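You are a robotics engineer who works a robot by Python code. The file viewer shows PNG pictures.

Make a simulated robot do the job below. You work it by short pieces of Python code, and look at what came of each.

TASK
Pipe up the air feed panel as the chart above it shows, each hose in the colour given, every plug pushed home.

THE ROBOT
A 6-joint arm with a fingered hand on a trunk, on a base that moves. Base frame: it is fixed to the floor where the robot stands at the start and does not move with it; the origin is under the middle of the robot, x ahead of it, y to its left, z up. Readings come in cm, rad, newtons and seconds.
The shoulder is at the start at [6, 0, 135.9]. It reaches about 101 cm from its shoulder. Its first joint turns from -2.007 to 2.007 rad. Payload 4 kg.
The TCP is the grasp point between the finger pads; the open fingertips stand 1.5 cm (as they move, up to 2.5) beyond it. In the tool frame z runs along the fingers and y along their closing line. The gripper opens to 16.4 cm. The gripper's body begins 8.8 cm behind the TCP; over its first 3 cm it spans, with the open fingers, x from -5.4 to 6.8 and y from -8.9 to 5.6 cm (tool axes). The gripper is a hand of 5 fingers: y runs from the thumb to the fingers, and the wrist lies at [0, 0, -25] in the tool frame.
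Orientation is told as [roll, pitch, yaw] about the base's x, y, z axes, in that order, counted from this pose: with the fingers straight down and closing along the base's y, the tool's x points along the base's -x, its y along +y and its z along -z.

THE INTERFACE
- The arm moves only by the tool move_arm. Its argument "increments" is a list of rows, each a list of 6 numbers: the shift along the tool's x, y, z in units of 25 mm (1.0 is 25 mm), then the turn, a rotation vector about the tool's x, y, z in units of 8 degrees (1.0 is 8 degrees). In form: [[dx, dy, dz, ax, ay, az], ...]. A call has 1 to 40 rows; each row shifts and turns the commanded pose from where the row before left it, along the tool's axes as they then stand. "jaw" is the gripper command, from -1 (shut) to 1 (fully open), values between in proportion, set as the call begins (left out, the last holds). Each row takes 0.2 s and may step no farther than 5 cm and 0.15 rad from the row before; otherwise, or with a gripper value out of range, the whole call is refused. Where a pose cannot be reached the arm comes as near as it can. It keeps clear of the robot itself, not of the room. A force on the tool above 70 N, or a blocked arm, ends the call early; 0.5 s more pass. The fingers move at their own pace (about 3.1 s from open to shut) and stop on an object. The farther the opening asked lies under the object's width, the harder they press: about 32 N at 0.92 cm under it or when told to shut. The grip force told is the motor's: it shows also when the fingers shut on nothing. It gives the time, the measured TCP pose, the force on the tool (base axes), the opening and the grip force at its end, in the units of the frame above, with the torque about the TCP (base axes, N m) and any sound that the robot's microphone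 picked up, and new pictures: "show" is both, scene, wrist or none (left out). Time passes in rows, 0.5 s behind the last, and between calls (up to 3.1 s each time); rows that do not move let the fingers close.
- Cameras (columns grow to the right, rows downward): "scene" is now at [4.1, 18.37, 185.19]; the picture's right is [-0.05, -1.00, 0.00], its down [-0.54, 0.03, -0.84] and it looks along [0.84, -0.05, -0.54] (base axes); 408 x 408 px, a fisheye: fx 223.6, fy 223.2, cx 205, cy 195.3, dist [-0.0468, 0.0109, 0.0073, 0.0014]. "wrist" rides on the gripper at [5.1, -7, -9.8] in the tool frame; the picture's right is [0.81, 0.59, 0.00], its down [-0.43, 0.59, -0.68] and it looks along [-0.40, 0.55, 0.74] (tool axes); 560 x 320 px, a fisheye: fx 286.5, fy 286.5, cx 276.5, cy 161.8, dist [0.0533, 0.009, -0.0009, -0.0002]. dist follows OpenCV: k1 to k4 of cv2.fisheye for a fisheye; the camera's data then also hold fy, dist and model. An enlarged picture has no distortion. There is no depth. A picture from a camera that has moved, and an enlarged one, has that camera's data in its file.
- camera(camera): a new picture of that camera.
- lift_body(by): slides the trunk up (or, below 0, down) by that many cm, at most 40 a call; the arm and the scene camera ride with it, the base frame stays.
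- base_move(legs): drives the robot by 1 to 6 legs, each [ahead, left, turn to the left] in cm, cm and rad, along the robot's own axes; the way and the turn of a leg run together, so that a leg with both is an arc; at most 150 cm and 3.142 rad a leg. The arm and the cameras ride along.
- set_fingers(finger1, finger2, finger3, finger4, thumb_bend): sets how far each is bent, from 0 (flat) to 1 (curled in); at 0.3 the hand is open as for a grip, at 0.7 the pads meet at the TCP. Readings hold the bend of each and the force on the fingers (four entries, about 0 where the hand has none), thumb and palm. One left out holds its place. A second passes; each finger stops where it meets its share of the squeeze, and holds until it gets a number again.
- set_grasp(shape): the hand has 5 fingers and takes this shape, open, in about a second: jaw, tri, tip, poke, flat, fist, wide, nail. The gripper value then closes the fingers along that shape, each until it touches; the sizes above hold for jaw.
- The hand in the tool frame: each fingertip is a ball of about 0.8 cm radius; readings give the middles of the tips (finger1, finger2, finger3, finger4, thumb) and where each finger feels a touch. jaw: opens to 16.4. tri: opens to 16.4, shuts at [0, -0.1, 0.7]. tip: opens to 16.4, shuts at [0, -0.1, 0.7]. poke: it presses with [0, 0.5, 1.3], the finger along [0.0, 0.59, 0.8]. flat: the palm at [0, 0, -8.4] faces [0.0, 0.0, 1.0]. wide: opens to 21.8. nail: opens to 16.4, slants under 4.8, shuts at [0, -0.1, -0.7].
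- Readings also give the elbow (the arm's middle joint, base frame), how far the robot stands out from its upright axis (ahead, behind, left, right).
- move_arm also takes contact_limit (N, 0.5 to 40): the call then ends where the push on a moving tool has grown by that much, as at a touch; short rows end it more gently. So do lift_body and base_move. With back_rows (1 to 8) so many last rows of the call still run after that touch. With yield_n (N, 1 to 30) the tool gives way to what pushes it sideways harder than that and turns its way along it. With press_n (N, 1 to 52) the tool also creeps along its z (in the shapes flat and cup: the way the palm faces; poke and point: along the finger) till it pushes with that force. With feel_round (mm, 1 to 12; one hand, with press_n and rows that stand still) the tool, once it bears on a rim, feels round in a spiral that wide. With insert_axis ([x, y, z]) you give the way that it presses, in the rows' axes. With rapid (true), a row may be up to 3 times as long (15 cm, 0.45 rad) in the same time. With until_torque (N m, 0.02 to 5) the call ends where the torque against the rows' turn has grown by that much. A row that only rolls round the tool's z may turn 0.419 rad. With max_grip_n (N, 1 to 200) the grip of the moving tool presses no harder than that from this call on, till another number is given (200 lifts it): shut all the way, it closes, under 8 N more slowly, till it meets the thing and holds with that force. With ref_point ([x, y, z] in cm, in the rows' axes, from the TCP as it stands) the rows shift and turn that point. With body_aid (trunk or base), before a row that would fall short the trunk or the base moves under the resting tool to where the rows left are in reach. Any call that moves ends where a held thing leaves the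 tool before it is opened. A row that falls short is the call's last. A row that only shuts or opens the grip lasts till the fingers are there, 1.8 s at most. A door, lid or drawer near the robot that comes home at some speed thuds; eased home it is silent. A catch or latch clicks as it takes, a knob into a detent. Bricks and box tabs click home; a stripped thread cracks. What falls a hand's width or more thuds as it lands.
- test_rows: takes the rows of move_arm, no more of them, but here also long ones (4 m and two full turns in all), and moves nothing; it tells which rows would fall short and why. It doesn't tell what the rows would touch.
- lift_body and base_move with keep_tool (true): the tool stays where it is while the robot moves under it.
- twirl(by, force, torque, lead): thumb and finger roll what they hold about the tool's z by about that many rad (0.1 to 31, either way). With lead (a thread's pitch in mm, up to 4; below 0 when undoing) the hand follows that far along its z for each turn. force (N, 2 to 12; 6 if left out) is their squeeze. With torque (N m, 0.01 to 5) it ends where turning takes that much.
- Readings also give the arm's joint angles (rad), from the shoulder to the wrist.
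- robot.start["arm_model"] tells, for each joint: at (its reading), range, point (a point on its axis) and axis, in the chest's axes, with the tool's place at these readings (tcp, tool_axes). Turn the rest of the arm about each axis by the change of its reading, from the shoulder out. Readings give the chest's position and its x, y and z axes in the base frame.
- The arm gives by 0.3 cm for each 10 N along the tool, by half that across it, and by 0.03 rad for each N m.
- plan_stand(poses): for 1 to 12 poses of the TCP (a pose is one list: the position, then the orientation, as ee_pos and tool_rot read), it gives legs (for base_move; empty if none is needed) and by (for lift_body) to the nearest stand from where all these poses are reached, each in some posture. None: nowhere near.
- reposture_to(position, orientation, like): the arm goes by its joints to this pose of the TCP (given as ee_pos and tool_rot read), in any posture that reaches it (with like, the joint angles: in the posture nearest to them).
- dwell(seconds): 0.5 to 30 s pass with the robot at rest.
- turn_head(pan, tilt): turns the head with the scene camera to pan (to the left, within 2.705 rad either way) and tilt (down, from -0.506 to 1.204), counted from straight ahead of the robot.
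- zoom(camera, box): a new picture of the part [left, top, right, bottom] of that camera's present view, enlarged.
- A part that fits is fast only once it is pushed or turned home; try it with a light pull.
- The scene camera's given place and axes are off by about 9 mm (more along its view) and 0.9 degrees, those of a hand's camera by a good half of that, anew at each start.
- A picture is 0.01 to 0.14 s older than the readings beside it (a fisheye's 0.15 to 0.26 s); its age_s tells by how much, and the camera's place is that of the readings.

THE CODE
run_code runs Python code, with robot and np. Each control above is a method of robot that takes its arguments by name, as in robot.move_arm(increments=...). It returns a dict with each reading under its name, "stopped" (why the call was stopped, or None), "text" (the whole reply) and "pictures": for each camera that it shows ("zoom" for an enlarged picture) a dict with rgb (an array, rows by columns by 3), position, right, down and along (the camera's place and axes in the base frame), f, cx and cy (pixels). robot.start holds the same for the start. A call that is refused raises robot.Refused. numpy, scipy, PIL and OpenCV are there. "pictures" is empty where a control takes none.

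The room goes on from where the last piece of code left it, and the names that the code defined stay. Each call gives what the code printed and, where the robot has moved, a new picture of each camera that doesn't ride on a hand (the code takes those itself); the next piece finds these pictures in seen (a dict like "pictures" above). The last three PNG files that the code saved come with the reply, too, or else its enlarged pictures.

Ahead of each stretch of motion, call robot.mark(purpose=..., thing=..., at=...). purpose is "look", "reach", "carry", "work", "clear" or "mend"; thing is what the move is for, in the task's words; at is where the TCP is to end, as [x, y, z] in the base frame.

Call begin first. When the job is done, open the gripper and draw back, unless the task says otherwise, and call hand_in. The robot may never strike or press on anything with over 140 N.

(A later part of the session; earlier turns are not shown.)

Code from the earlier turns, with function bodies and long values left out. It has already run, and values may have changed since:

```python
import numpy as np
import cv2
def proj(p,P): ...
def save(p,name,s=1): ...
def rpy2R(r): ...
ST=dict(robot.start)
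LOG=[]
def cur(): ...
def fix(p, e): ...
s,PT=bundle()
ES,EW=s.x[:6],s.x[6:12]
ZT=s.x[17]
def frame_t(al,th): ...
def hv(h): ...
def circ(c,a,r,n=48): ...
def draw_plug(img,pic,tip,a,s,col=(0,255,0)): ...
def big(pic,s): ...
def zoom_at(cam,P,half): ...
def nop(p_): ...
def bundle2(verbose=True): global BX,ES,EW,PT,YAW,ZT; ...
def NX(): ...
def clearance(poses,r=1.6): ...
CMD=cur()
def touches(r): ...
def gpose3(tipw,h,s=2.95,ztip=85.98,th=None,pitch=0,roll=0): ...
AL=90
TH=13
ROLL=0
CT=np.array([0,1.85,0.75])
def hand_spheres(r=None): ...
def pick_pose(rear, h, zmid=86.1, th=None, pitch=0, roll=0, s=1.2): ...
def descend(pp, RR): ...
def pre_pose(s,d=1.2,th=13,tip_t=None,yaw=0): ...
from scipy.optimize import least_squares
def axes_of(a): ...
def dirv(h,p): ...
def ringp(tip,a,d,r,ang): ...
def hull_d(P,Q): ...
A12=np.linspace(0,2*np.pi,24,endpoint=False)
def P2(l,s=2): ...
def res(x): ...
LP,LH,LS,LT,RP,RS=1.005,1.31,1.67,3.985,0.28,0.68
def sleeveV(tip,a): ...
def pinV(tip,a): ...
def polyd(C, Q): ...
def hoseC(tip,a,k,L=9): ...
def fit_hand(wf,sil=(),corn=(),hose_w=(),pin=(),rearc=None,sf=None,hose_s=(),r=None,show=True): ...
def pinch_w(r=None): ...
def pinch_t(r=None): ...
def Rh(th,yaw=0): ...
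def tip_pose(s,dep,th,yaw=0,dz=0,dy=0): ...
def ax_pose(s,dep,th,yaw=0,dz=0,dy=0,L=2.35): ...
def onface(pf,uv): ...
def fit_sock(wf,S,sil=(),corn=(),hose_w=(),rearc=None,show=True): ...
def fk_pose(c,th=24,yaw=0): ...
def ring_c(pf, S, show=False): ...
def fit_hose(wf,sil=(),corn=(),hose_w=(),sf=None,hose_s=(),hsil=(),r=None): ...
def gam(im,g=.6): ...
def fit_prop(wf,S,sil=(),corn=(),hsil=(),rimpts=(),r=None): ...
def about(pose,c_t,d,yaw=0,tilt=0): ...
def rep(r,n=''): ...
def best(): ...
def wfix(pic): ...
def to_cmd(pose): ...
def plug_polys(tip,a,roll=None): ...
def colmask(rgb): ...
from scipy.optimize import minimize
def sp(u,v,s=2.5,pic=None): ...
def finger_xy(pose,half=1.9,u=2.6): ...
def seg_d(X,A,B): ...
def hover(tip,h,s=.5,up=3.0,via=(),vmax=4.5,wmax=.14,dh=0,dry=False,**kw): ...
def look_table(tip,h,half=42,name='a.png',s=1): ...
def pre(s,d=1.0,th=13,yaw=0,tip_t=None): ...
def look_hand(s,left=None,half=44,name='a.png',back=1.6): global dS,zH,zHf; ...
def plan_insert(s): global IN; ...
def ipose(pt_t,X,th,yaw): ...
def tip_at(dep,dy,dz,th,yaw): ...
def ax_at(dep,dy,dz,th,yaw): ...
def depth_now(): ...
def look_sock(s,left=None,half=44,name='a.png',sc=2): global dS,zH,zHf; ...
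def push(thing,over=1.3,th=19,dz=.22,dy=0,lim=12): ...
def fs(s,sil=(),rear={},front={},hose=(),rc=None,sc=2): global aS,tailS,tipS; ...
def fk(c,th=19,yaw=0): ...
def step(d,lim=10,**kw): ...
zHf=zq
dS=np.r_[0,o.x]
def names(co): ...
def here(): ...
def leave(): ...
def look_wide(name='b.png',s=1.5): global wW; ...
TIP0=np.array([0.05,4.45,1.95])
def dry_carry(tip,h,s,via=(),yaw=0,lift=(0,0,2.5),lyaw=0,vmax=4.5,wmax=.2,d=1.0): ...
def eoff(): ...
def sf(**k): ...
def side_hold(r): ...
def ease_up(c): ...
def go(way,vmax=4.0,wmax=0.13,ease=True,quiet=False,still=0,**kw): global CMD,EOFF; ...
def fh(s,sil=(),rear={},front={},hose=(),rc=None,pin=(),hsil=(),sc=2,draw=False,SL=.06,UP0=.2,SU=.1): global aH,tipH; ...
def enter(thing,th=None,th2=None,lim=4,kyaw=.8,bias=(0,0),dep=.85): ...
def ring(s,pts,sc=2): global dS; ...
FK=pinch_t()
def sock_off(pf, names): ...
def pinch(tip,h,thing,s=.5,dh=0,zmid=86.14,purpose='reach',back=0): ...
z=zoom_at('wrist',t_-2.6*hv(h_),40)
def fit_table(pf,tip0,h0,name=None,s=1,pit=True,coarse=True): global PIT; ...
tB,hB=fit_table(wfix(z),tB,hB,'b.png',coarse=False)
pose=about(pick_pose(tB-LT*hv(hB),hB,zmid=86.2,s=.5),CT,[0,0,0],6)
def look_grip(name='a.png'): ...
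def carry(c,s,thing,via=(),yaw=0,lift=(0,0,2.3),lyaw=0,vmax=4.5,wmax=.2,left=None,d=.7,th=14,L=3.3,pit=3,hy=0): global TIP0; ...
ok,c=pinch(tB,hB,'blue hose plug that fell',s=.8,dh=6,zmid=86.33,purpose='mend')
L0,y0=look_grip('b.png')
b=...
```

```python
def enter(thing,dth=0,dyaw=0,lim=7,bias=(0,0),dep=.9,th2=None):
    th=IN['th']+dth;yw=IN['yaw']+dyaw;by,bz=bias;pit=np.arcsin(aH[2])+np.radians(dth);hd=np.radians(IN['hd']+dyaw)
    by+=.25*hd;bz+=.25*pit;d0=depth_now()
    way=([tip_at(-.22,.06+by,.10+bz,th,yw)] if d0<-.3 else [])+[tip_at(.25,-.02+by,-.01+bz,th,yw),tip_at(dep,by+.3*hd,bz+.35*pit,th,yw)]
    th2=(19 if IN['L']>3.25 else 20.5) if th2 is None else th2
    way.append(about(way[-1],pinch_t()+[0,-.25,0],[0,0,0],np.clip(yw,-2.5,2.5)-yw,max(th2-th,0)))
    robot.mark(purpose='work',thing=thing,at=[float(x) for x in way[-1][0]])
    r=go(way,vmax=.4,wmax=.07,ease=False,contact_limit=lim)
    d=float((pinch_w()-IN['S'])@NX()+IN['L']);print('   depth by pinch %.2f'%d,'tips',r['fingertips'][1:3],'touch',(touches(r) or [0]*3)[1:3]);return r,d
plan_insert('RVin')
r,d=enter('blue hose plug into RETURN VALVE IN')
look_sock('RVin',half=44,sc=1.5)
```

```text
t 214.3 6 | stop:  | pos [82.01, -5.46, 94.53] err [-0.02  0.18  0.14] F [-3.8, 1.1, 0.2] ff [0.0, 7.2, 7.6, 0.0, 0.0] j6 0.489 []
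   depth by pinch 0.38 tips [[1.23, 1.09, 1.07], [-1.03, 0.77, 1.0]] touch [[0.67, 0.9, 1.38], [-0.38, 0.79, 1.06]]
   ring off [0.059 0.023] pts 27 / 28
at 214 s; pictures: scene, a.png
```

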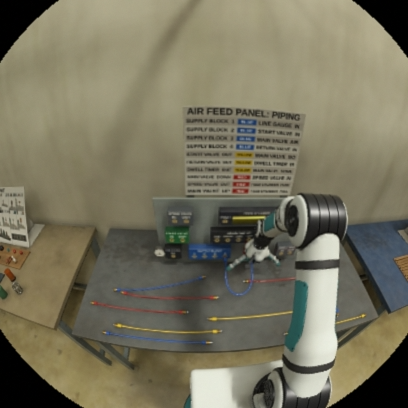

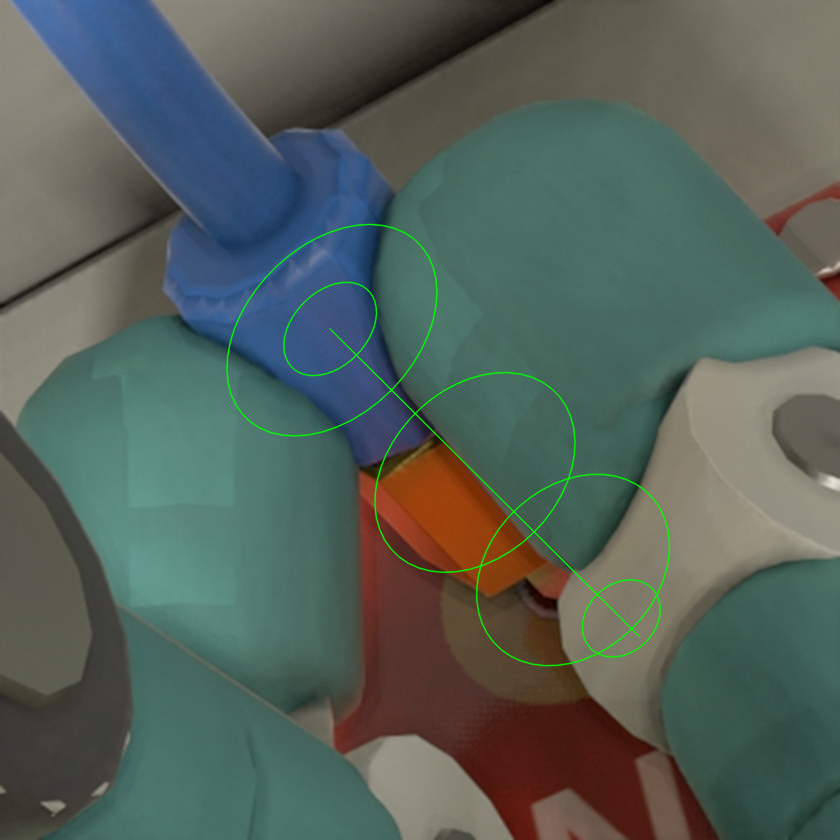

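```python
import inspect
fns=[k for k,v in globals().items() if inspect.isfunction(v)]
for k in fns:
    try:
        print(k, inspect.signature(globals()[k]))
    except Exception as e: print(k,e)
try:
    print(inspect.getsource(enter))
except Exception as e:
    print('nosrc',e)
```

```text
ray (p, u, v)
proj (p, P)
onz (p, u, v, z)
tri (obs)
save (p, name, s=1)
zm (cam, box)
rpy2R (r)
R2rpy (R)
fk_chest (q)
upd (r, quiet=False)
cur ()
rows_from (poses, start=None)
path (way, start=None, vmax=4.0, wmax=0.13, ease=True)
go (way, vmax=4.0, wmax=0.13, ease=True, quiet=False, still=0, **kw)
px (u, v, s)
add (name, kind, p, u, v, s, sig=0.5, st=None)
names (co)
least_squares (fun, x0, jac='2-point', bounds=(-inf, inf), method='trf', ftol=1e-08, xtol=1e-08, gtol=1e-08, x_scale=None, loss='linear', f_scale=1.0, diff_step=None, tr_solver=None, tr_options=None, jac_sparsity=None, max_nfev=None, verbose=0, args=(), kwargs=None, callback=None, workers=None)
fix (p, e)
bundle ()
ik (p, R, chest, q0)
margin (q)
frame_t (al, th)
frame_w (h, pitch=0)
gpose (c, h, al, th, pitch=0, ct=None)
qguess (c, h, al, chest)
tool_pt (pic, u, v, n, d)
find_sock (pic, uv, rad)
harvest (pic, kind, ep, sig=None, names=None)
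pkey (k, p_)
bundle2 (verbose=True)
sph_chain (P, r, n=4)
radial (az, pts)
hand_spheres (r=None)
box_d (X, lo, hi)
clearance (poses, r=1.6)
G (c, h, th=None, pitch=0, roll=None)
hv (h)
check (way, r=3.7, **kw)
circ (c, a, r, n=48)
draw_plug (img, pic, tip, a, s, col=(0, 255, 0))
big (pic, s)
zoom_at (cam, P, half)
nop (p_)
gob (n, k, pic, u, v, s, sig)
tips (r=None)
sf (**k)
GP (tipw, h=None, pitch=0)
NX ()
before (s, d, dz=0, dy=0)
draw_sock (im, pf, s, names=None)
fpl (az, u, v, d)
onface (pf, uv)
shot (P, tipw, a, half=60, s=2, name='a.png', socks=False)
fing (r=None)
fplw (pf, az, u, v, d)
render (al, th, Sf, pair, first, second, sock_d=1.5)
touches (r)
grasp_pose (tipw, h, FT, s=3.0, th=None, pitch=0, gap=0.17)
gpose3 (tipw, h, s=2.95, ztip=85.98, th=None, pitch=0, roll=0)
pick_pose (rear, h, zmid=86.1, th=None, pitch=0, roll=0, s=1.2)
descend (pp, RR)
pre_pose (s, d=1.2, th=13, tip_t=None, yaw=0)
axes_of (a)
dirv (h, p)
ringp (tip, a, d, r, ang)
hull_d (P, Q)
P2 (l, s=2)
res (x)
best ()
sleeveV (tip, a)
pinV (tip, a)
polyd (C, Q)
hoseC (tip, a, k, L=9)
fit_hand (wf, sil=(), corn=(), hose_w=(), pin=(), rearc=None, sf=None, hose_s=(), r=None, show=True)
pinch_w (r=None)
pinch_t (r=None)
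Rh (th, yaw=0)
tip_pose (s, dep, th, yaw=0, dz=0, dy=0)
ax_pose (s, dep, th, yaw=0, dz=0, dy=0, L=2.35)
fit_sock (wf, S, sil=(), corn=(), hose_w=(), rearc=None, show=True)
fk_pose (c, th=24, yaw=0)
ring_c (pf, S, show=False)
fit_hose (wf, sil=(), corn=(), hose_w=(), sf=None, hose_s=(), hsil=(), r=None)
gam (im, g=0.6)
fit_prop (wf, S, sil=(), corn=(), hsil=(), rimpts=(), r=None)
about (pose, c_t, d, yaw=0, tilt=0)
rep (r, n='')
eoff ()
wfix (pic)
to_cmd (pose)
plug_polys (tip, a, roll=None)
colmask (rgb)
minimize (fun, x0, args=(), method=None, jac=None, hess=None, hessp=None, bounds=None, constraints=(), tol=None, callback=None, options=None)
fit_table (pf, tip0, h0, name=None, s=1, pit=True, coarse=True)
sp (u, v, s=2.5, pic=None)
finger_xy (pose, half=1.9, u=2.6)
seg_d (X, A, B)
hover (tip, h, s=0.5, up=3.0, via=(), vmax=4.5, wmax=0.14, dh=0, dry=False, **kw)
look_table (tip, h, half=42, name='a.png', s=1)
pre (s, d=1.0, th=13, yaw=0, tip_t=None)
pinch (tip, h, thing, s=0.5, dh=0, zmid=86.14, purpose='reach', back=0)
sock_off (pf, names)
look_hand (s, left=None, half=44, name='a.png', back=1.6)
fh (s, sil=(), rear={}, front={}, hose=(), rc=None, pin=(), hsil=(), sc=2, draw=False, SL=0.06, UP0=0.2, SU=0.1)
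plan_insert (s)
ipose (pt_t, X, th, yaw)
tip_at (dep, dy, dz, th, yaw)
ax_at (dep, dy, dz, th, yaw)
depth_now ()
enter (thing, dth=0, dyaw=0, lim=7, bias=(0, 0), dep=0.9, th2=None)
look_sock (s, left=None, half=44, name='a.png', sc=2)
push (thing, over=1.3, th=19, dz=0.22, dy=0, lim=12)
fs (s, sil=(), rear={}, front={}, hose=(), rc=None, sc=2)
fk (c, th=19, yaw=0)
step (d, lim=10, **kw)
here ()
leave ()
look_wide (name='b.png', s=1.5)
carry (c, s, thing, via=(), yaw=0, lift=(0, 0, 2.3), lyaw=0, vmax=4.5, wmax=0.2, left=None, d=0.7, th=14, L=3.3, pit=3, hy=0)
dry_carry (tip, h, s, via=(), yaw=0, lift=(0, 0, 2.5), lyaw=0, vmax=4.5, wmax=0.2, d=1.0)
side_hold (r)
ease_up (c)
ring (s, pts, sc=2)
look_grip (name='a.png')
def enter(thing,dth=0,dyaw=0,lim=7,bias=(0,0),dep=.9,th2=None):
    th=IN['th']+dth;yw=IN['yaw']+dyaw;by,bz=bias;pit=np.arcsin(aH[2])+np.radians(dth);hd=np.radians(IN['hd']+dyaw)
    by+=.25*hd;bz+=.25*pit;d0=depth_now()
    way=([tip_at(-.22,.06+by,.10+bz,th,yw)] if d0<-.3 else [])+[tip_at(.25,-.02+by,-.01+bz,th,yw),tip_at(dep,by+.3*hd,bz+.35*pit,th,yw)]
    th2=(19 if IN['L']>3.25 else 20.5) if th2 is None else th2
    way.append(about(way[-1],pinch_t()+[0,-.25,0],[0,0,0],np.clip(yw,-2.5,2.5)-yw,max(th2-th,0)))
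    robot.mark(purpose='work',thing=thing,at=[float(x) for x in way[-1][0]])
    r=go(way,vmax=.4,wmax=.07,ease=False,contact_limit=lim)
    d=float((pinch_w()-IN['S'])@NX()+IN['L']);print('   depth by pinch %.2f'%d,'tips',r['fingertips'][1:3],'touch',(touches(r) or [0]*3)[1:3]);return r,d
at 214 s; pictures: none, as the robot has not moved
```

```python
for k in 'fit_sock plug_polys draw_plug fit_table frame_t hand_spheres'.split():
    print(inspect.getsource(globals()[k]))
print(ST['text'])
look_sock('RVin',None)
```

```text
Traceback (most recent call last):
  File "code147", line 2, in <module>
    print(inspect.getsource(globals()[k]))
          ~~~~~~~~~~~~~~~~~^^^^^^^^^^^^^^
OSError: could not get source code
at 214 s; pictures: none, as the robot has not moved
```

```python
print(ST['text'])
look_sock('RVin',None)
print(AL,TH,ROLL,CT,FK,YAW,LP,LH,LT,RS)
```

```text
clock: 214.3
ee_pos: [82.01, -5.46, 94.53]
tool_rot: [0.229, 0.004, -1.553]
wrist_force: [-3.8, 1.1, 0.2]
torque: [0.0, 0.05, 0.01]
grip_width: 11.74
gripper_force: 7.0
shape: fingers
bend: [0.0, 0.64, 0.66, 0.02, 1.0]
finger forces: [0.0, 7.2, 7.6, 0.0, 0.0, 0.1]
fingertips: [[11.22, -3.58, -1.12], [1.23, 1.09, 1.07], [-1.03, 0.77, 1.0], [-11.15, -3.66, -1.1], [0.05, 2.9, -4.05]]
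touch: [-, [0.67, 0.9, 1.38], [-0.38, 0.79, 1.06], -, -]
joint angles: [0.11, 0.717, 0.0, 1.71, 0.068, 0.489, -0.18]
elbow: [46.67, -2.63, 146.9]
joints allow a turn about the tool's z of: [3.142, -2.793]
trunk travel left (down, up): [-75.7, 23.3]
robot x, y, heading: [14.46, 0.01, 0.008]
stands out: [70.8, 33.2, 30.8, 30.8]
chest position: [15.0, 0.19, 122.86]
chest axes: [[1.0, 0.0046, -0.0016], [-0.0046, 1.0, -0.0007], [0.0016, 0.0007, 1.0]]
head pan, tilt: [-0.052, 0.572]
   ring off [0.059 0.024] pts 27 / 27
90 13 0 [0.   1.85 0.75] [-0.09   0.595  0.88 ] -0.025214528691396343 1.005 1.31 3.985 0.68
at 214 s; pictures: a.png
```

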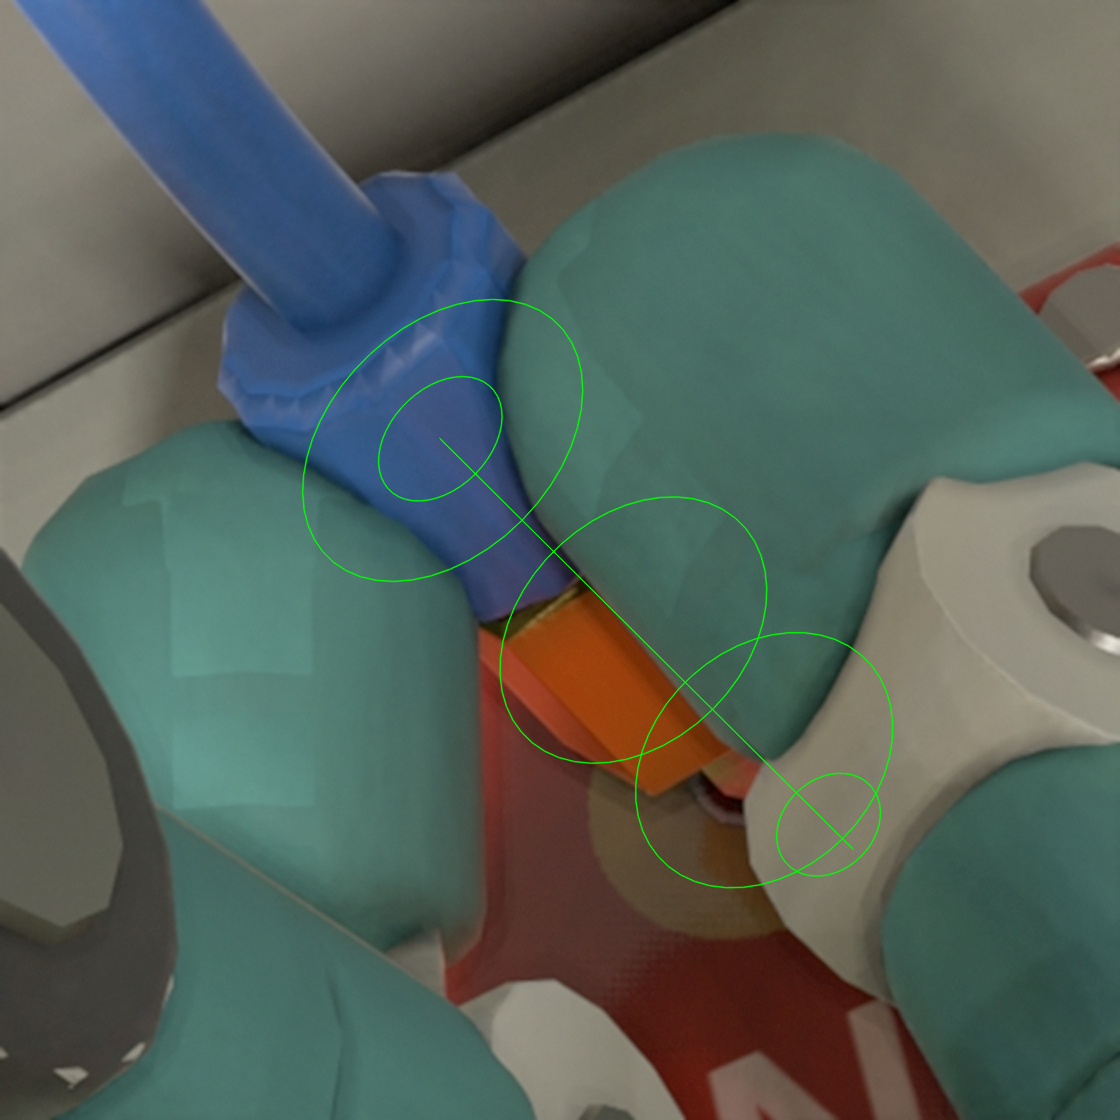

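```python
o=fs('RVin',sil=[(219,382),(226,318),(243,420),(392,172),(455,174),(495,218),(520,253)],rear={1:(510,643)},front={1:(652,795),0:(727,755)},hose=[(20,0),(130,135),(240,270),(208,0),(300,115),(358,183)],rc=(345,265))
b=fh('RVin',sil=[(219,382),(226,318),(243,420),(392,172),(455,174),(495,218),(520,253)],rear={1:(510,643)},front={1:(652,795),0:(727,755)},hose=[(20,0),(130,135),(240,270),(208,0),(300,115),(358,183)],rc=(345,265),draw=True)
print(pinch_w()-PT['RVin'],IN['L'],IN['th'],IN['yaw'])
```

```text
depth 0.24 dy -0.27 dz 0.02 head -7.6 pitch 6.0 sd [0.073 0.033 0.045 0.618 1.302] rms 4.26
tail rel [-3.69  0.22 -0.37]
tip-socket [0.44 0.16 0.03] head 4.2 pitch 9.1 roll 1.29 sd [0.07 0.07 0.06 1.1  1.36] rms 6.51 max 18.9 pinch 3.13 lat 0.03 up 0.44 (0.30)
[-2.719  0.111 -0.001] 3.102217700394154 17.016706231620635 5.230631627653782
at 214 s; pictures: b.png
```

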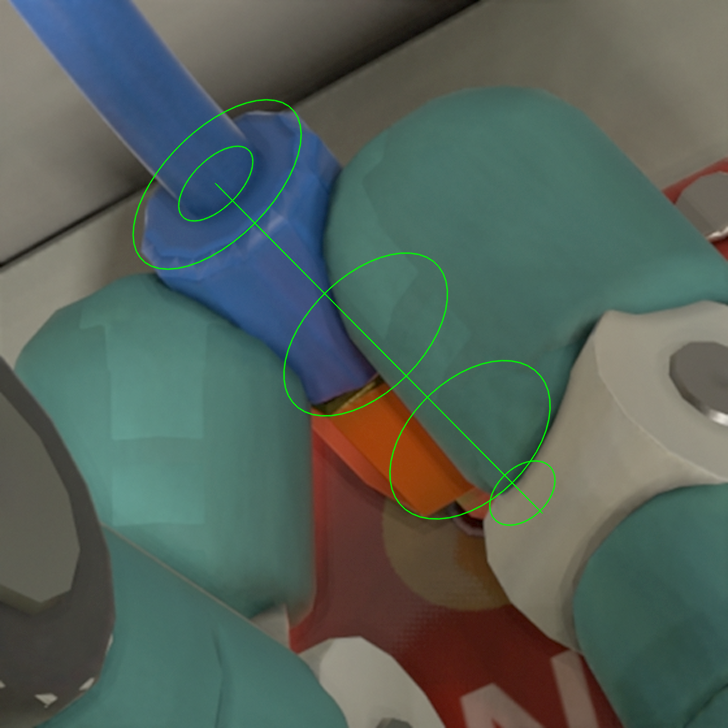

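```python
A_=dict(sil=[(219,382),(226,318),(243,420),(392,172),(455,174),(495,218),(520,253)],rear={1:(510,643)},front={1:(652,795),0:(727,755)},hose=[(114,0),(215,125),(299,227)],rc=(345,265))
o=fs('RVin',**A_)
b=fh('RVin',**A_,draw=True)
```

```text
depth 0.38 dy -0.11 dz -0.07 head -2.7 pitch 6.6 sd [0.075 0.038 0.046 0.816 1.498] rms 2.10
tail rel [-3.58  0.06 -0.48]
tip-socket [ 0.44 -0.13 -0.03] head -0.7 pitch 7.5 roll 0.99 sd [0.07 0.07 0.12 1.36 2.43] rms 2.75 max 11.1 pinch 3.14 lat 0.05 up 0.42 (0.30)
at 214 s; pictures: b.png
```

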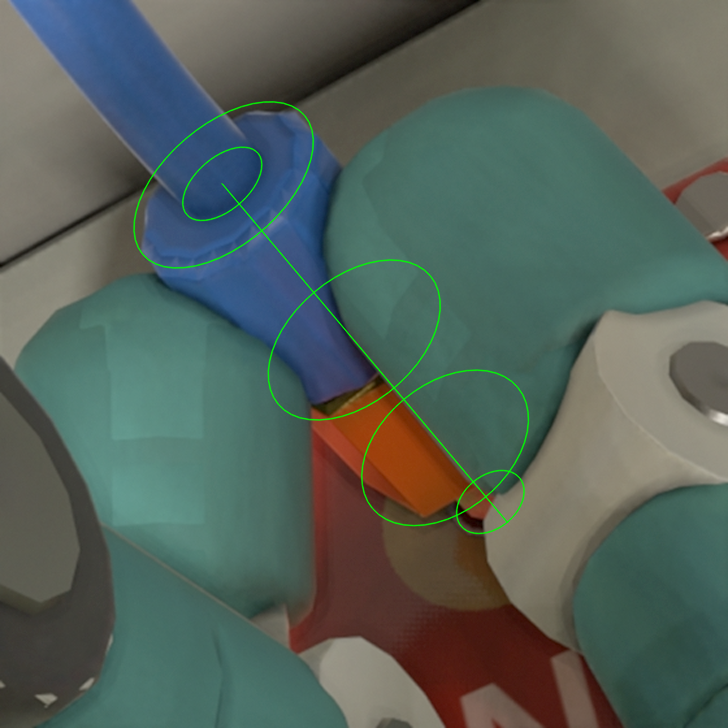

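```python
p,R=CMD
robot.mark(purpose='work',thing='blue hose plug into RV in',at=[float(x) for x in p+.35*NX()])
r=go([(p+.35*NX(),R)],vmax=.2,ease=False,contact_limit=6,still=1)
print(r['fingertips'][1:3],touches(r),pinch_w()-PT['RVin'])
look_sock('RVin',None)
```

```text
t 215.3 3 | stop:  | pos [82.05, -5.43, 94.44] err [-0.33  0.22  0.05] F [-5.7, 0.8, 0.3] ff [0.0, 7.7, 8.4, 0.0, 0.0] j6 0.494 []
[[1.25, 0.94, 1.07], [-0.99, 0.79, 0.89]] [None, [0.68, 0.8, 1.28], [-0.36, 0.72, 1.1], None, None] [-2.757  0.169 -0.054]
   ring off [0.08  0.122] pts 26 / 26
at 215 s; pictures: scene, a.png
```

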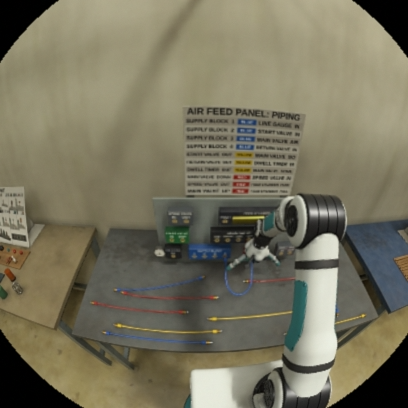

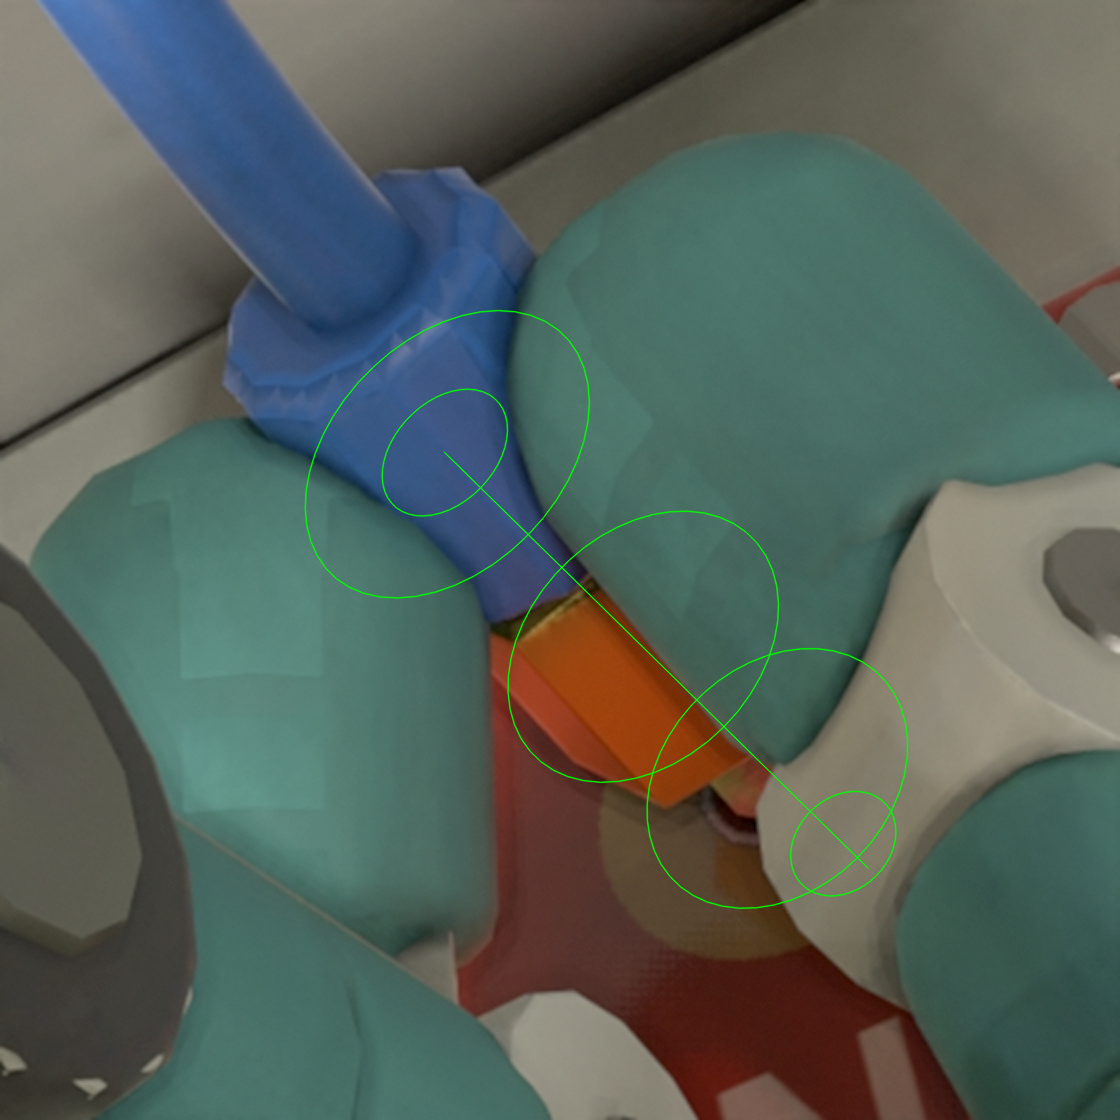

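```python
z=zoom_at('wrist',PT['RVin']-.3*NX(),22);zf=fix(z,EW)
im=gam(big(z,2),.6)
S=PT['RVin']+dS
for r_,col in((.94,(0,255,0)),(.33,(0,255,255)),(.4,(255,255,0))):
    uv=(proj(zf,circ(S,NX(),r_))+.5)*2-.5
    for q in uv[::2]: cv2.circle(im,(int(q[0]),int(q[1])),1,col,-1)
save(im,'a.png')
A_=dict(sil=[(224,382),(231,316),(246,418),(386,173),(462,169),(503,215),(534,254)],rear={1:(518,647)},front={1:(666,806)},hose=[(133,0),(232,122),(315,228)],rc=(357,265))
o=fs('RVin',**A_)
b=fh('RVin',**A_,draw=True)
```

```text
depth 0.33 dy -0.05 dz -0.06 head -2.5 pitch 6.9 sd [0.077 0.044 0.046 0.981 1.716] rms 0.87
tail rel [-3.62  0.11 -0.5 ]
tip-socket [ 0.47 -0.04 -0.15] head 0.2 pitch 6.7 roll 0.98 sd [0.06 0.07 0.06 0.9  1.26] rms 0.78 max 1.7 pinch 3.21 lat 0.03 up 0.35 (0.33)
at 215 s; pictures: a.png, b.png
```

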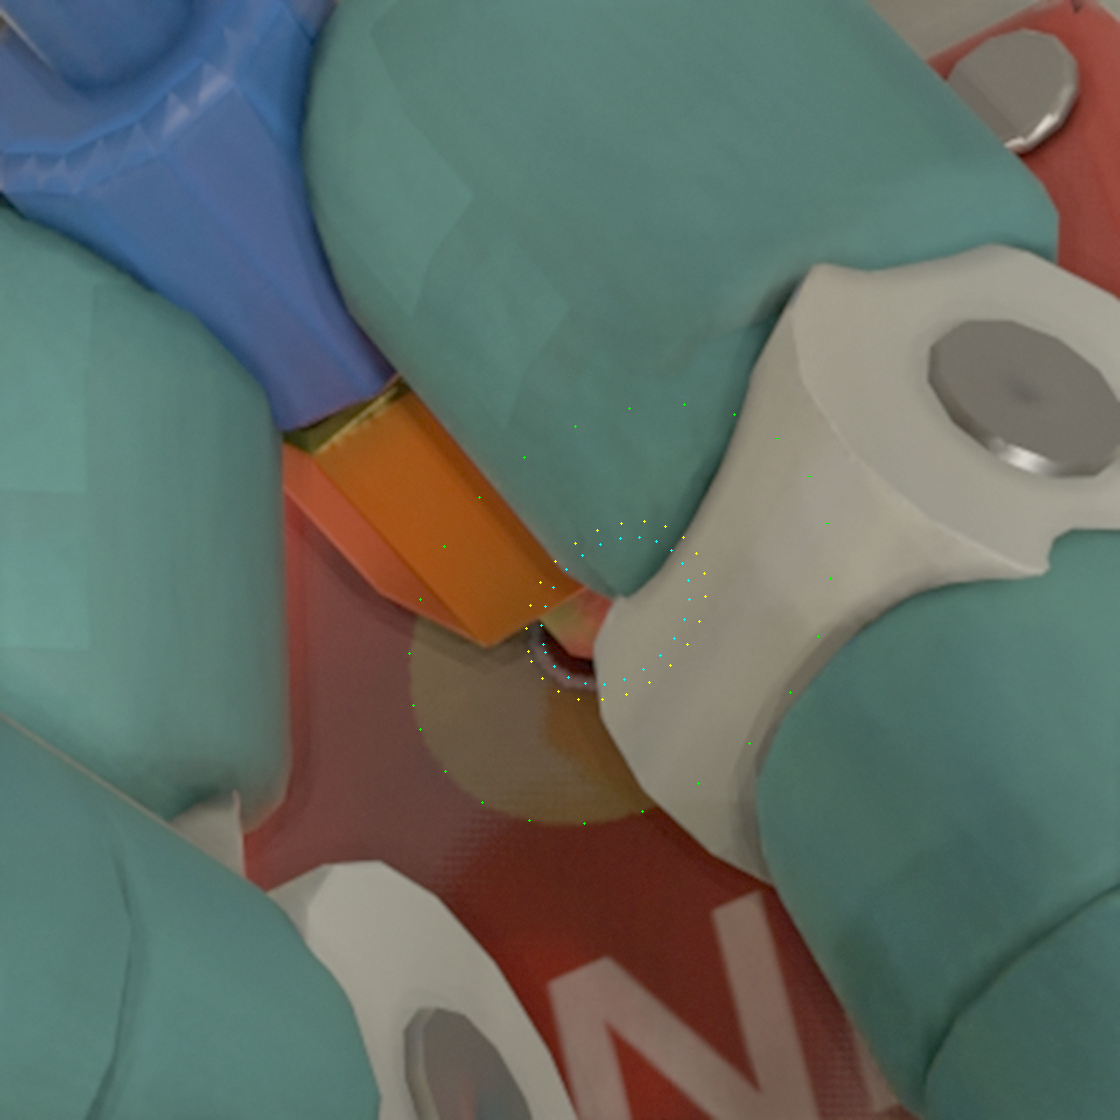

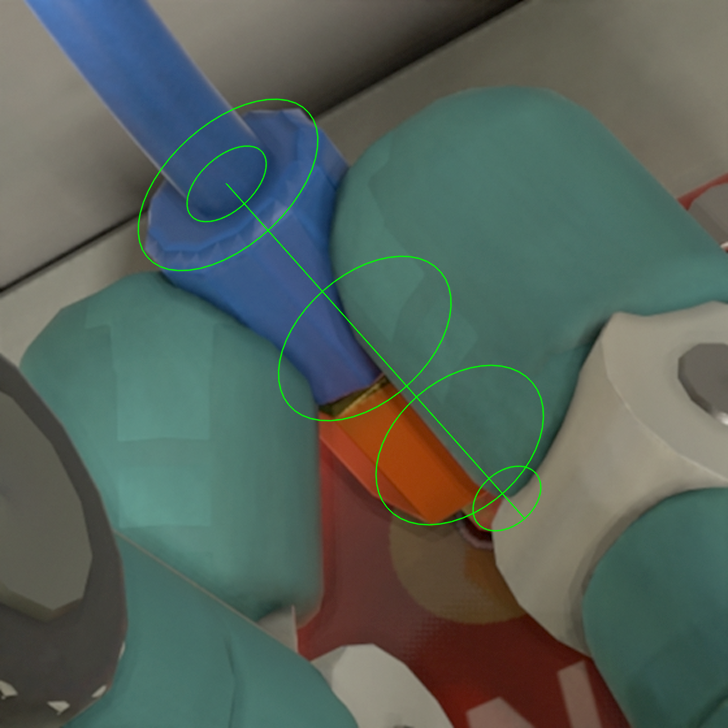

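```python
import linecache
ks=[k for k in linecache.cache if k.startswith('code')];print(len(ks),ks[-5:])
idx=[i for i,r in enumerate(LOG) if 'snap' in r['text']];print(idx,len(LOG))
i0=idx[0]
for r in LOG[i0-14:i0+5]:
    R_=rpy2R(r['tool_rot'])
    print(r['clock'],'pinch',np.round(pinch_w(r)-PT['S4'],2),'tcp',np.round(np.array(r['ee_pos'])-PT['S4'],2),'th %.1f'%np.degrees(np.arcsin(R_[2,1])),'F',r['wrist_force'],r['bend'][1:3],r['fingertips'][1:3],r['finger forces'][1:3],(r['stopped'] or '')[:30])
```

```text
154 ['code149', 'code150', 'code151', 'code152', 'code153']
[122] 149
157.6 pinch [-4.97 -0.04 -0.61] tcp [-6.21  0.07 -0.25] th 19.3 F [1.1, -0.5, -0.1] [0.67, 0.66] [[0.82, 0.97, 0.74], [-1.01, 1.14, 0.75]] [0.0, 0.1] 
159.1 pinch [-4.7   0.16 -0.78] tcp [-5.43  0.17 -0.3 ] th 18.7 F [-2.2, 0.5, -0.4] [0.7, 0.69] [[0.92, 0.48, 0.61], [-0.93, 0.6, 0.76]] [0.0, 0.0] stopped in row 4: the force on
159.8 pinch [-4.67 -0.07  0.17] tcp [-5.27 -0.05  0.57] th 18.6 F [-4.9, -0.7, -0.2] [0.7, 0.7] [[0.89, 0.42, 0.54], [-0.92, 0.48, 0.6]] [0.0, 0.0] 
160.7 pinch [-4.33 -0.11  0.33] tcp [-4.9  -0.05  0.67] th 18.6 F [-4.2, -0.2, -0.5] [0.71, 0.7] [[0.8, 0.4, 0.41], [-0.92, 0.48, 0.6]] [0.0, 0.7] 
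161.8 pinch [-3.89  0.02  0.33] tcp [-4.65 -0.13  0.7 ] th 18.4 F [-13.6, -1.7, 0.5] [0.7, 0.69] [[0.98, 0.41, 0.62], [-0.67, 0.81, 0.56]] [1.0, 11.5] 
162.7 pinch [-3.22 -0.06  0.5 ] tcp [-4.3   0.04  0.97] th 18.4 F [-14.2, -2.0, 3.1] [0.72, 0.62] [[0.74, 0.05, 0.37], [-0.93, 1.72, 1.2]] [13.0, 7.7] 
164.1 pinch [-4.1   0.32  1.02] tcp [-5.59 -0.04  1.43] th 19.1 F [-0.1, -0.2, 1.3] [0.69, 0.64] [[0.7, 0.73, 0.66], [0.03, 1.83, 1.08]] [0.1, 2.9] stopped in row 3: the held thi
165.4 pinch [-3.51 -0.02  1.32] tcp [-5.6  -0.03  1.38] th 19.0 F [0.0, -0.4, 0.3] [0.62, 0.62] [[1.44, 1.97, 0.75], [-1.41, 1.96, 0.72]] [0.1, 0.0] 
166.4 pinch [-4.41  0.48 -1.07] tcp [-6.5   0.51 -1.01] th 19.0 F [-0.3, -0.1, -0.5] [0.62, 0.62] [[1.44, 1.97, 0.75], [-1.41, 1.96, 0.72]] [0.0, 0.0] 
167.6 pinch [-4.93  0.26 -1.25] tcp [-6.26  0.39 -0.73] th 19.3 F [3.5, -0.1, 0.8] [0.67, 0.65] [[0.81, 1.05, 0.87], [-1.01, 1.14, 0.99]] [0.0, 0.1] 
168.3 pinch [-4.99  0.25 -1.23] tcp [-6.18  0.34 -0.63] th 19.2 F [2.1, 0.2, 0.5] [0.67, 0.66] [[0.86, 0.89, 0.86], [-0.98, 0.99, 1.05]] [0.0, 0.0] 
173.0 pinch [-4.88  0.06 -0.88] tcp [-5.68  0.18 -0.38] th 19.0 F [-2.1, 0.0, -0.6] [0.69, 0.68] [[0.84, 0.51, 0.7], [-1.04, 0.7, 0.76]] [0.0, 0.1] 
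173.8 pinch [-4.69  0.15 -1.05] tcp [-5.26  0.2  -0.52] th 18.9 F [-6.1, -0.6, -0.3] [0.71, 0.7] [[0.84, 0.32, 0.65], [-0.91, 0.43, 0.71]] [0.0, 0.0] 
174.6 pinch [-4.45  0.08 -0.98] tcp [-4.82  0.15 -0.52] th 18.9 F [-6.3, 0.0, 0.1] [0.71, 0.7] [[0.83, 0.12, 0.52], [-0.95, 0.29, 0.59]] [0.0, 0.0] 
175.6 pinch [-3.7   0.07 -1.02] tcp [-4.34  0.05 -0.54] th 18.8 F [-9.8, -0.4, -0.2] [0.7, 0.7] [[0.82, 0.44, 0.63], [-0.75, 0.48, 0.69]] [2.9, 3.9] 
176.6 pinch [-3.72 -0.01 -0.88] tcp [-3.93  0.12 -0.36] th 18.8 F [-11.3, -0.1, 1.3] [0.72, 0.71] [[0.57, 0.01, 0.52], [-0.82, 0.07, 0.59]] [6.3, 6.6] 
178.2 pinch [-4.07  0.14 -0.7 ] tcp [-5.12  0.26 -0.22] th 19.2 F [2.7, -1.4, -1.6] [0.68, 0.67] [[0.66, 0.79, 0.76], [-0.86, 0.89, 0.83]] [0.0, 0.1] stopped in row 3: the held thi
180.2 pinch [-2.87  0.14 -0.19] tcp [-5.44  0.19 -0.34] th 19.2 F [-0.1, 0.4, -0.5] [0.59, 0.59] [[1.87, 2.46, 0.69], [-1.84, 2.5, 0.71]] [0.0, 0.0] 
183.5 pinch [-16.43 -28.93  -3.95] tcp [-16.85 -26.39  -3.82] th 12.9 F [-0.2, -0.6, 0.1] [0.59, 0.59] [[1.87, 2.46, 0.69], [-1.84, 2.5, 0.71]] [0.0, 0.0]
at 215 s; pictures: none, as the robot has not moved
```

```python
FK=np.array([0,.6,.65])
def rel(s): return np.round(pinch_w()-PT[s]-dS,2)
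def behind(s,thing,cl=.675,op=.61,dy=0,below=1.1,th=19,yaw=0):
    global FK
    FK=np.array([0,.6,.65])
    robot.mark(purpose='work',thing=thing,at=[float(x) for x in CMD[0]+[-2.5,0,-1.5]])
    r=sf(finger2=op,finger3=op)
    cf=tailS-2.1*aS;cf[2]=tailS[2]-1.2*aS[2]-below;cf[1]+=dy
    fin=fk(cf,th,yaw);d=fin[0]-CMD[0];print('   move',np.round(d,2))
    r=go([(CMD[0]+d*[.75,.75,.35],fin[1]),fin],vmax=1.5,ease=False)
    if r['stopped']: return r
    r=sf(finger2=cl,finger3=cl);print('   tips',r['fingertips'][1:3],r['bend'][1:3],'rel',rel(s));return r
r=behind('RVin','blue hose plug home into RETURN VALVE IN')
look_sock('RVin',None,half=52)
```

```text
t 216.6 fingers | stop:  | pos [81.8, -5.35, 94.39] err [-0.58  0.3   0.  ] F [-10.8, 3.6, -0.3] ff [0.1, 0.0, 10.8, 0.0, 0.0] j6 0.473 []
   move [-2.41  0.2  -1.86]
t 217.8 3 | stop:  | pos [80.01, -5.47, 92.5] err [ 0.04 -0.02 -0.03] F [0.3, -0.2, 0.9] ff [0.1, 0.0, 0.0, 0.0, 0.1] j6 0.264 []
t 218.8 fingers | stop:  | pos [80.03, -5.48, 92.52] err [ 0.06 -0.03 -0.01] F [-0.2, -1.0, 0.2] ff [0.1, 0.0, 0.1, 0.1, 0.1] j6 0.265 []
   tips [[0.82, 1.16, 0.78], [-0.8, 1.22, 0.56]] [0.67, 0.67] rel [-4.5  -0.14 -1.59]
   ring off [-0.027  0.03 ] pts 33 / 33
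at 219 s; pictures: scene, a.png
```

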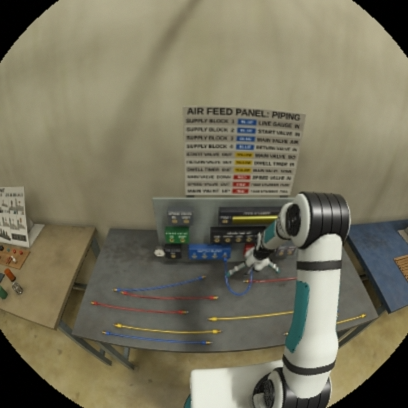

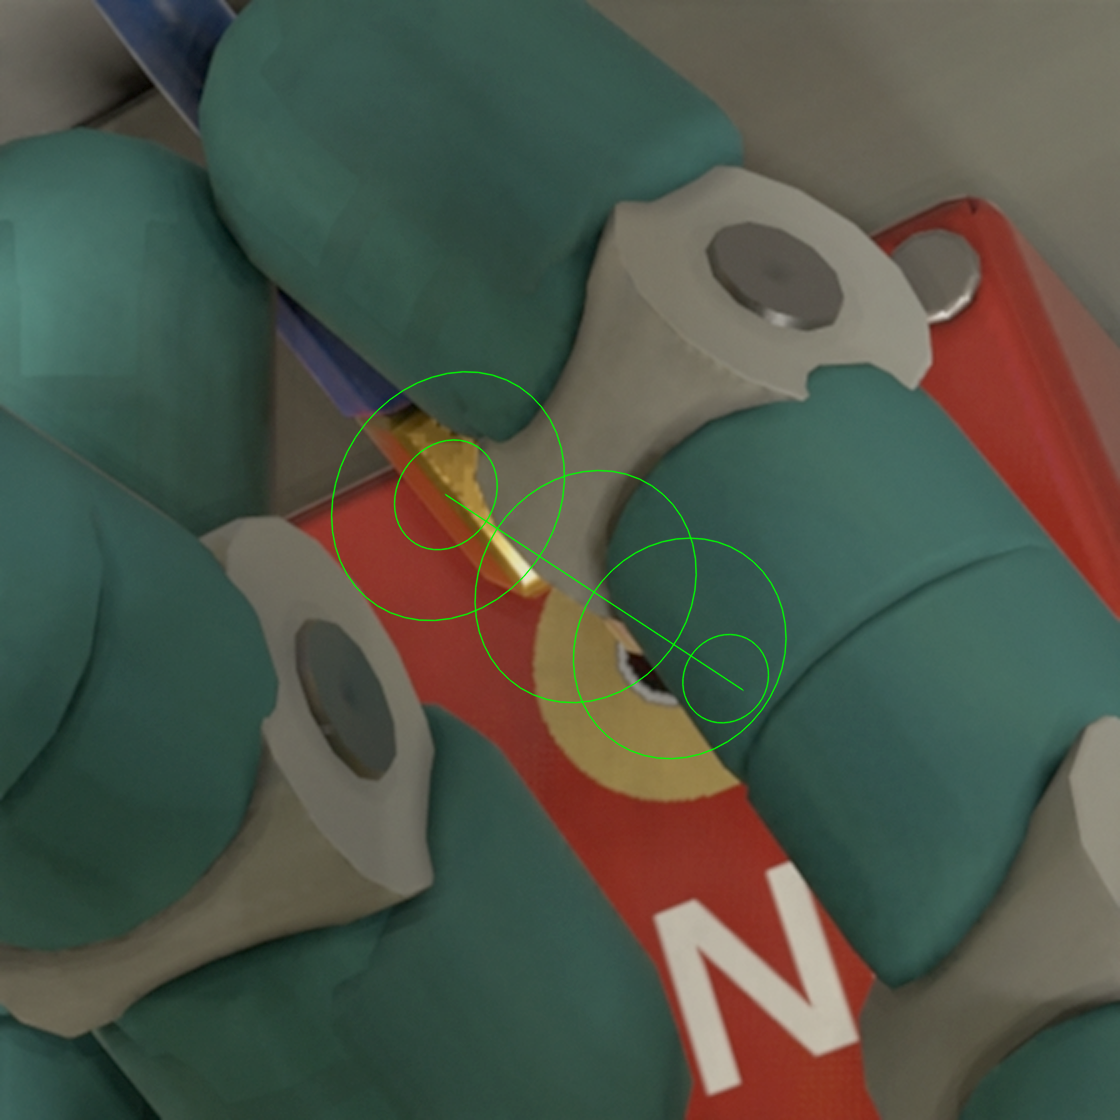

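```python
z=zoom_at('scene',PT['RVin']-3*NX()+[0,0,-1],22);save(z,'b.png',2)
look_wide('c.png',2)
z=zoom_at('wrist',PT['RVin']-.5*NX(),22);zf=fix(z,EW)
im=gam(big(z,2),.7);save(im,'a.png')
```

```text
at 219 s; pictures: b.png, c.png, a.png
```

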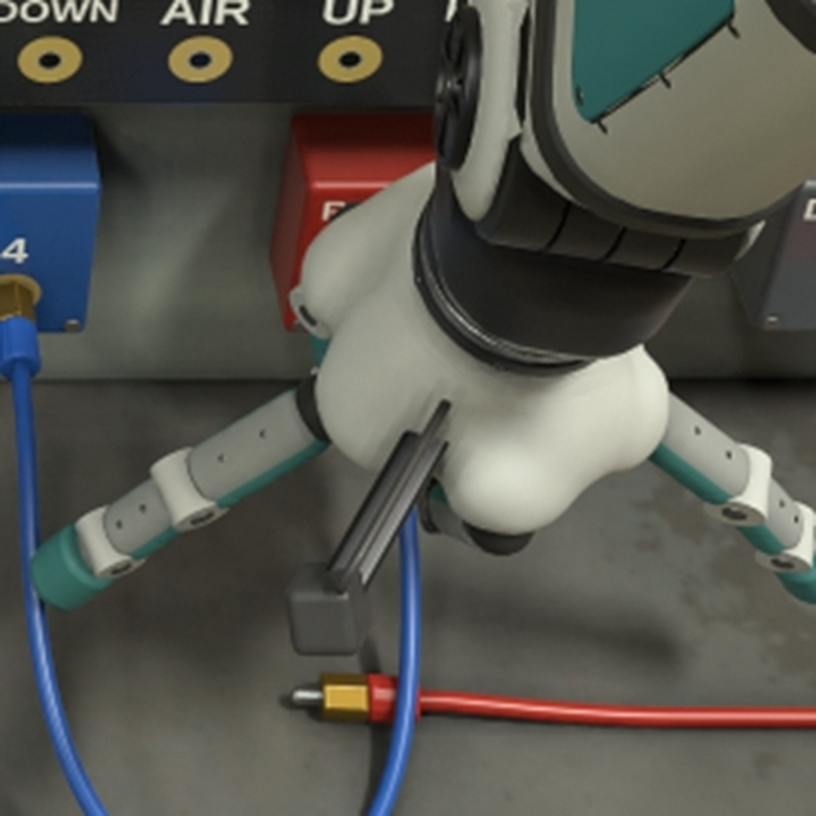

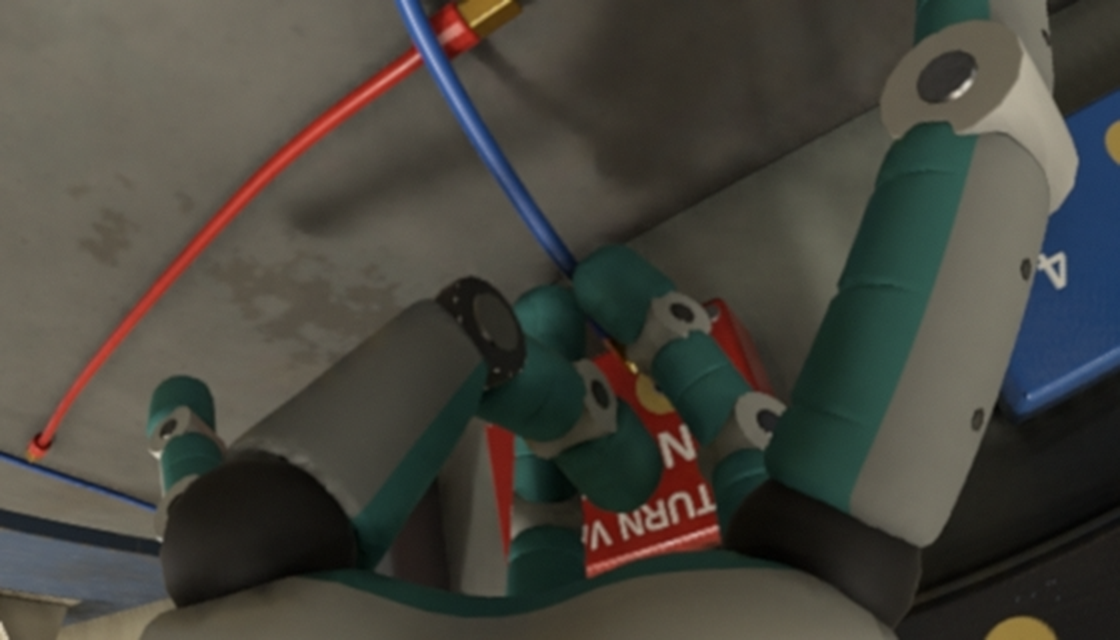

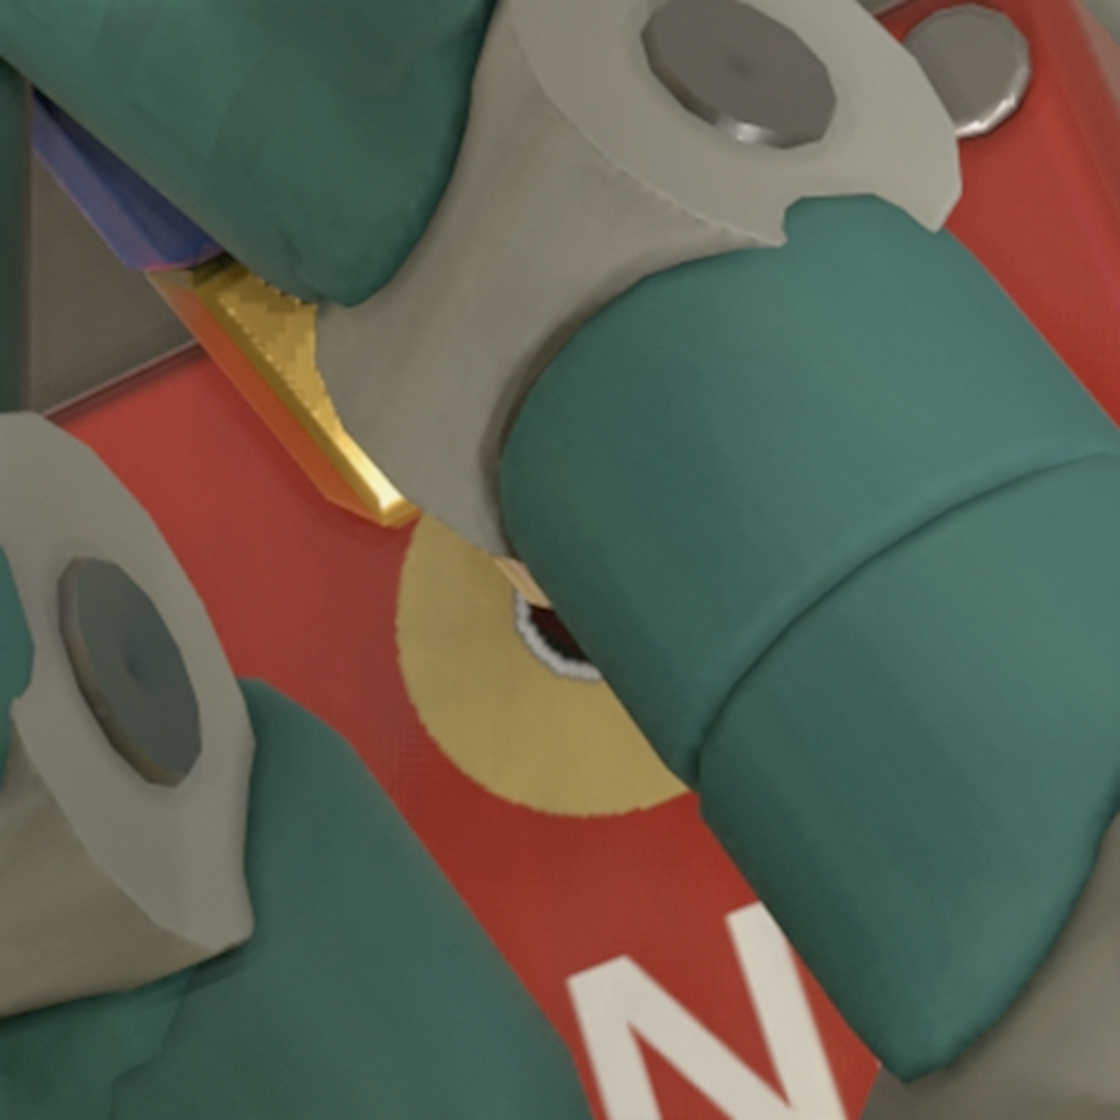

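```python
def fitfree(wf,x0,sil=(),hsil=(),pin=(),rear={},front={},hose=(),rc=None,sc=2,prior=None,draw=True):
    Q=lambda l:P2(l,sc) if len(l) else ()
    sil,hose,pin,hsil=Q(sil),Q(hose),Q(pin),Q(hsil);pxcm=wf['f']/14
    def res(x):
        tip=x[:3];a=dirv(x[3],x[4]);out=[];sl,hx,_=plug_polys(tip,a,x[5])
        if len(sil): out.append(hull_d(proj(wf,sl),sil)/pxcm/.015)
        if len(hsil): out.append(hull_d(proj(wf,hx),hsil)/pxcm/.015)
        if len(pin): out.append(hull_d(proj(wf,pinV(tip,a)),pin)/pxcm/.025)
        for d,C in((LP+LH,rear),(LP,front)):
            for k,uv in C.items(): out.append((proj(wf,ringp(tip,a,d,RS,x[5]+k*np.pi/3))[0]-P2(uv,sc))/pxcm/.025)
        if rc is not None: out.append((proj(wf,tip-LT*a)-P2(rc,sc))/pxcm/.06)
        if len(hose): out.append(polyd(proj(wf,hoseC(tip,a,np.r_[x[6:8],0,0])),hose)/pxcm/.025)
        out.append(x[6:8]/.1)
        if prior: out.append(prior(tip,a))
        return np.concatenate([np.ravel(o) for o in out])
    b=None
    for ro in(.6,1.2,1.8,2.4):
        o=least_squares(res,np.r_[x0,ro,0,0],loss='soft_l1',f_scale=1.5)
        if b is None or o.cost<b.cost: b=o
    x=b.x;cov=np.linalg.inv(b.jac.T@b.jac+1e-6*np.eye(len(x)))
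    print('tip',np.round(x[:3],2),'head %.1f pitch %.1f roll %.2f'%(x[3]-np.degrees(YAW),x[4],x[5]),'curv',np.round(x[6:],2),'sd',np.round(np.sqrt(np.diag(cov))[:5],2),'rms %.2f max %.1f'%(np.sqrt(np.mean(b.fun**2)),np.abs(b.fun).max()))
    if draw: im=gam(big(wf,1.3),.75);draw_plug(im,wf,x[:3],dirv(x[3],x[4]),1.3);save(im,'b.png')
    return x[:3],dirv(x[3],x[4]),b
S=PT['RVin']+dS
t_,a_,b=fitfree(zHf,np.r_[S+.2*NX(),0,25],sil=[(278,332),(310,375),(343,413)],pin=[(607,623),(622,643)],rear={1:(393,428),2:(358,418)},front={1:(530,596),2:(487,578)},hose=[(160,0),(215,72)],prior=lambda t,a:[(t-S)[1]/.06,(t-S)[2]/.1])
print(t_-S,t_-LT*a_-S)
T=np.array(ST['fingertips'])[1:3]@cur()[1].T+cur()[0];print(T-S)
```

```text
tip [85.96 -5.47 93.73] head 8.4 pitch 39.9 roll 0.90 curv [-0.  0.] sd [0.12 0.05 0.06 1.57 2.17] rms 0.27 max 0.5
[ 0.089  0.004 -0.039] [-2.945 -0.365 -2.596]
[[-4.468  0.782 -1.608]
 [-4.521 -0.838 -1.38 ]]
at 219 s; pictures: b.png
```

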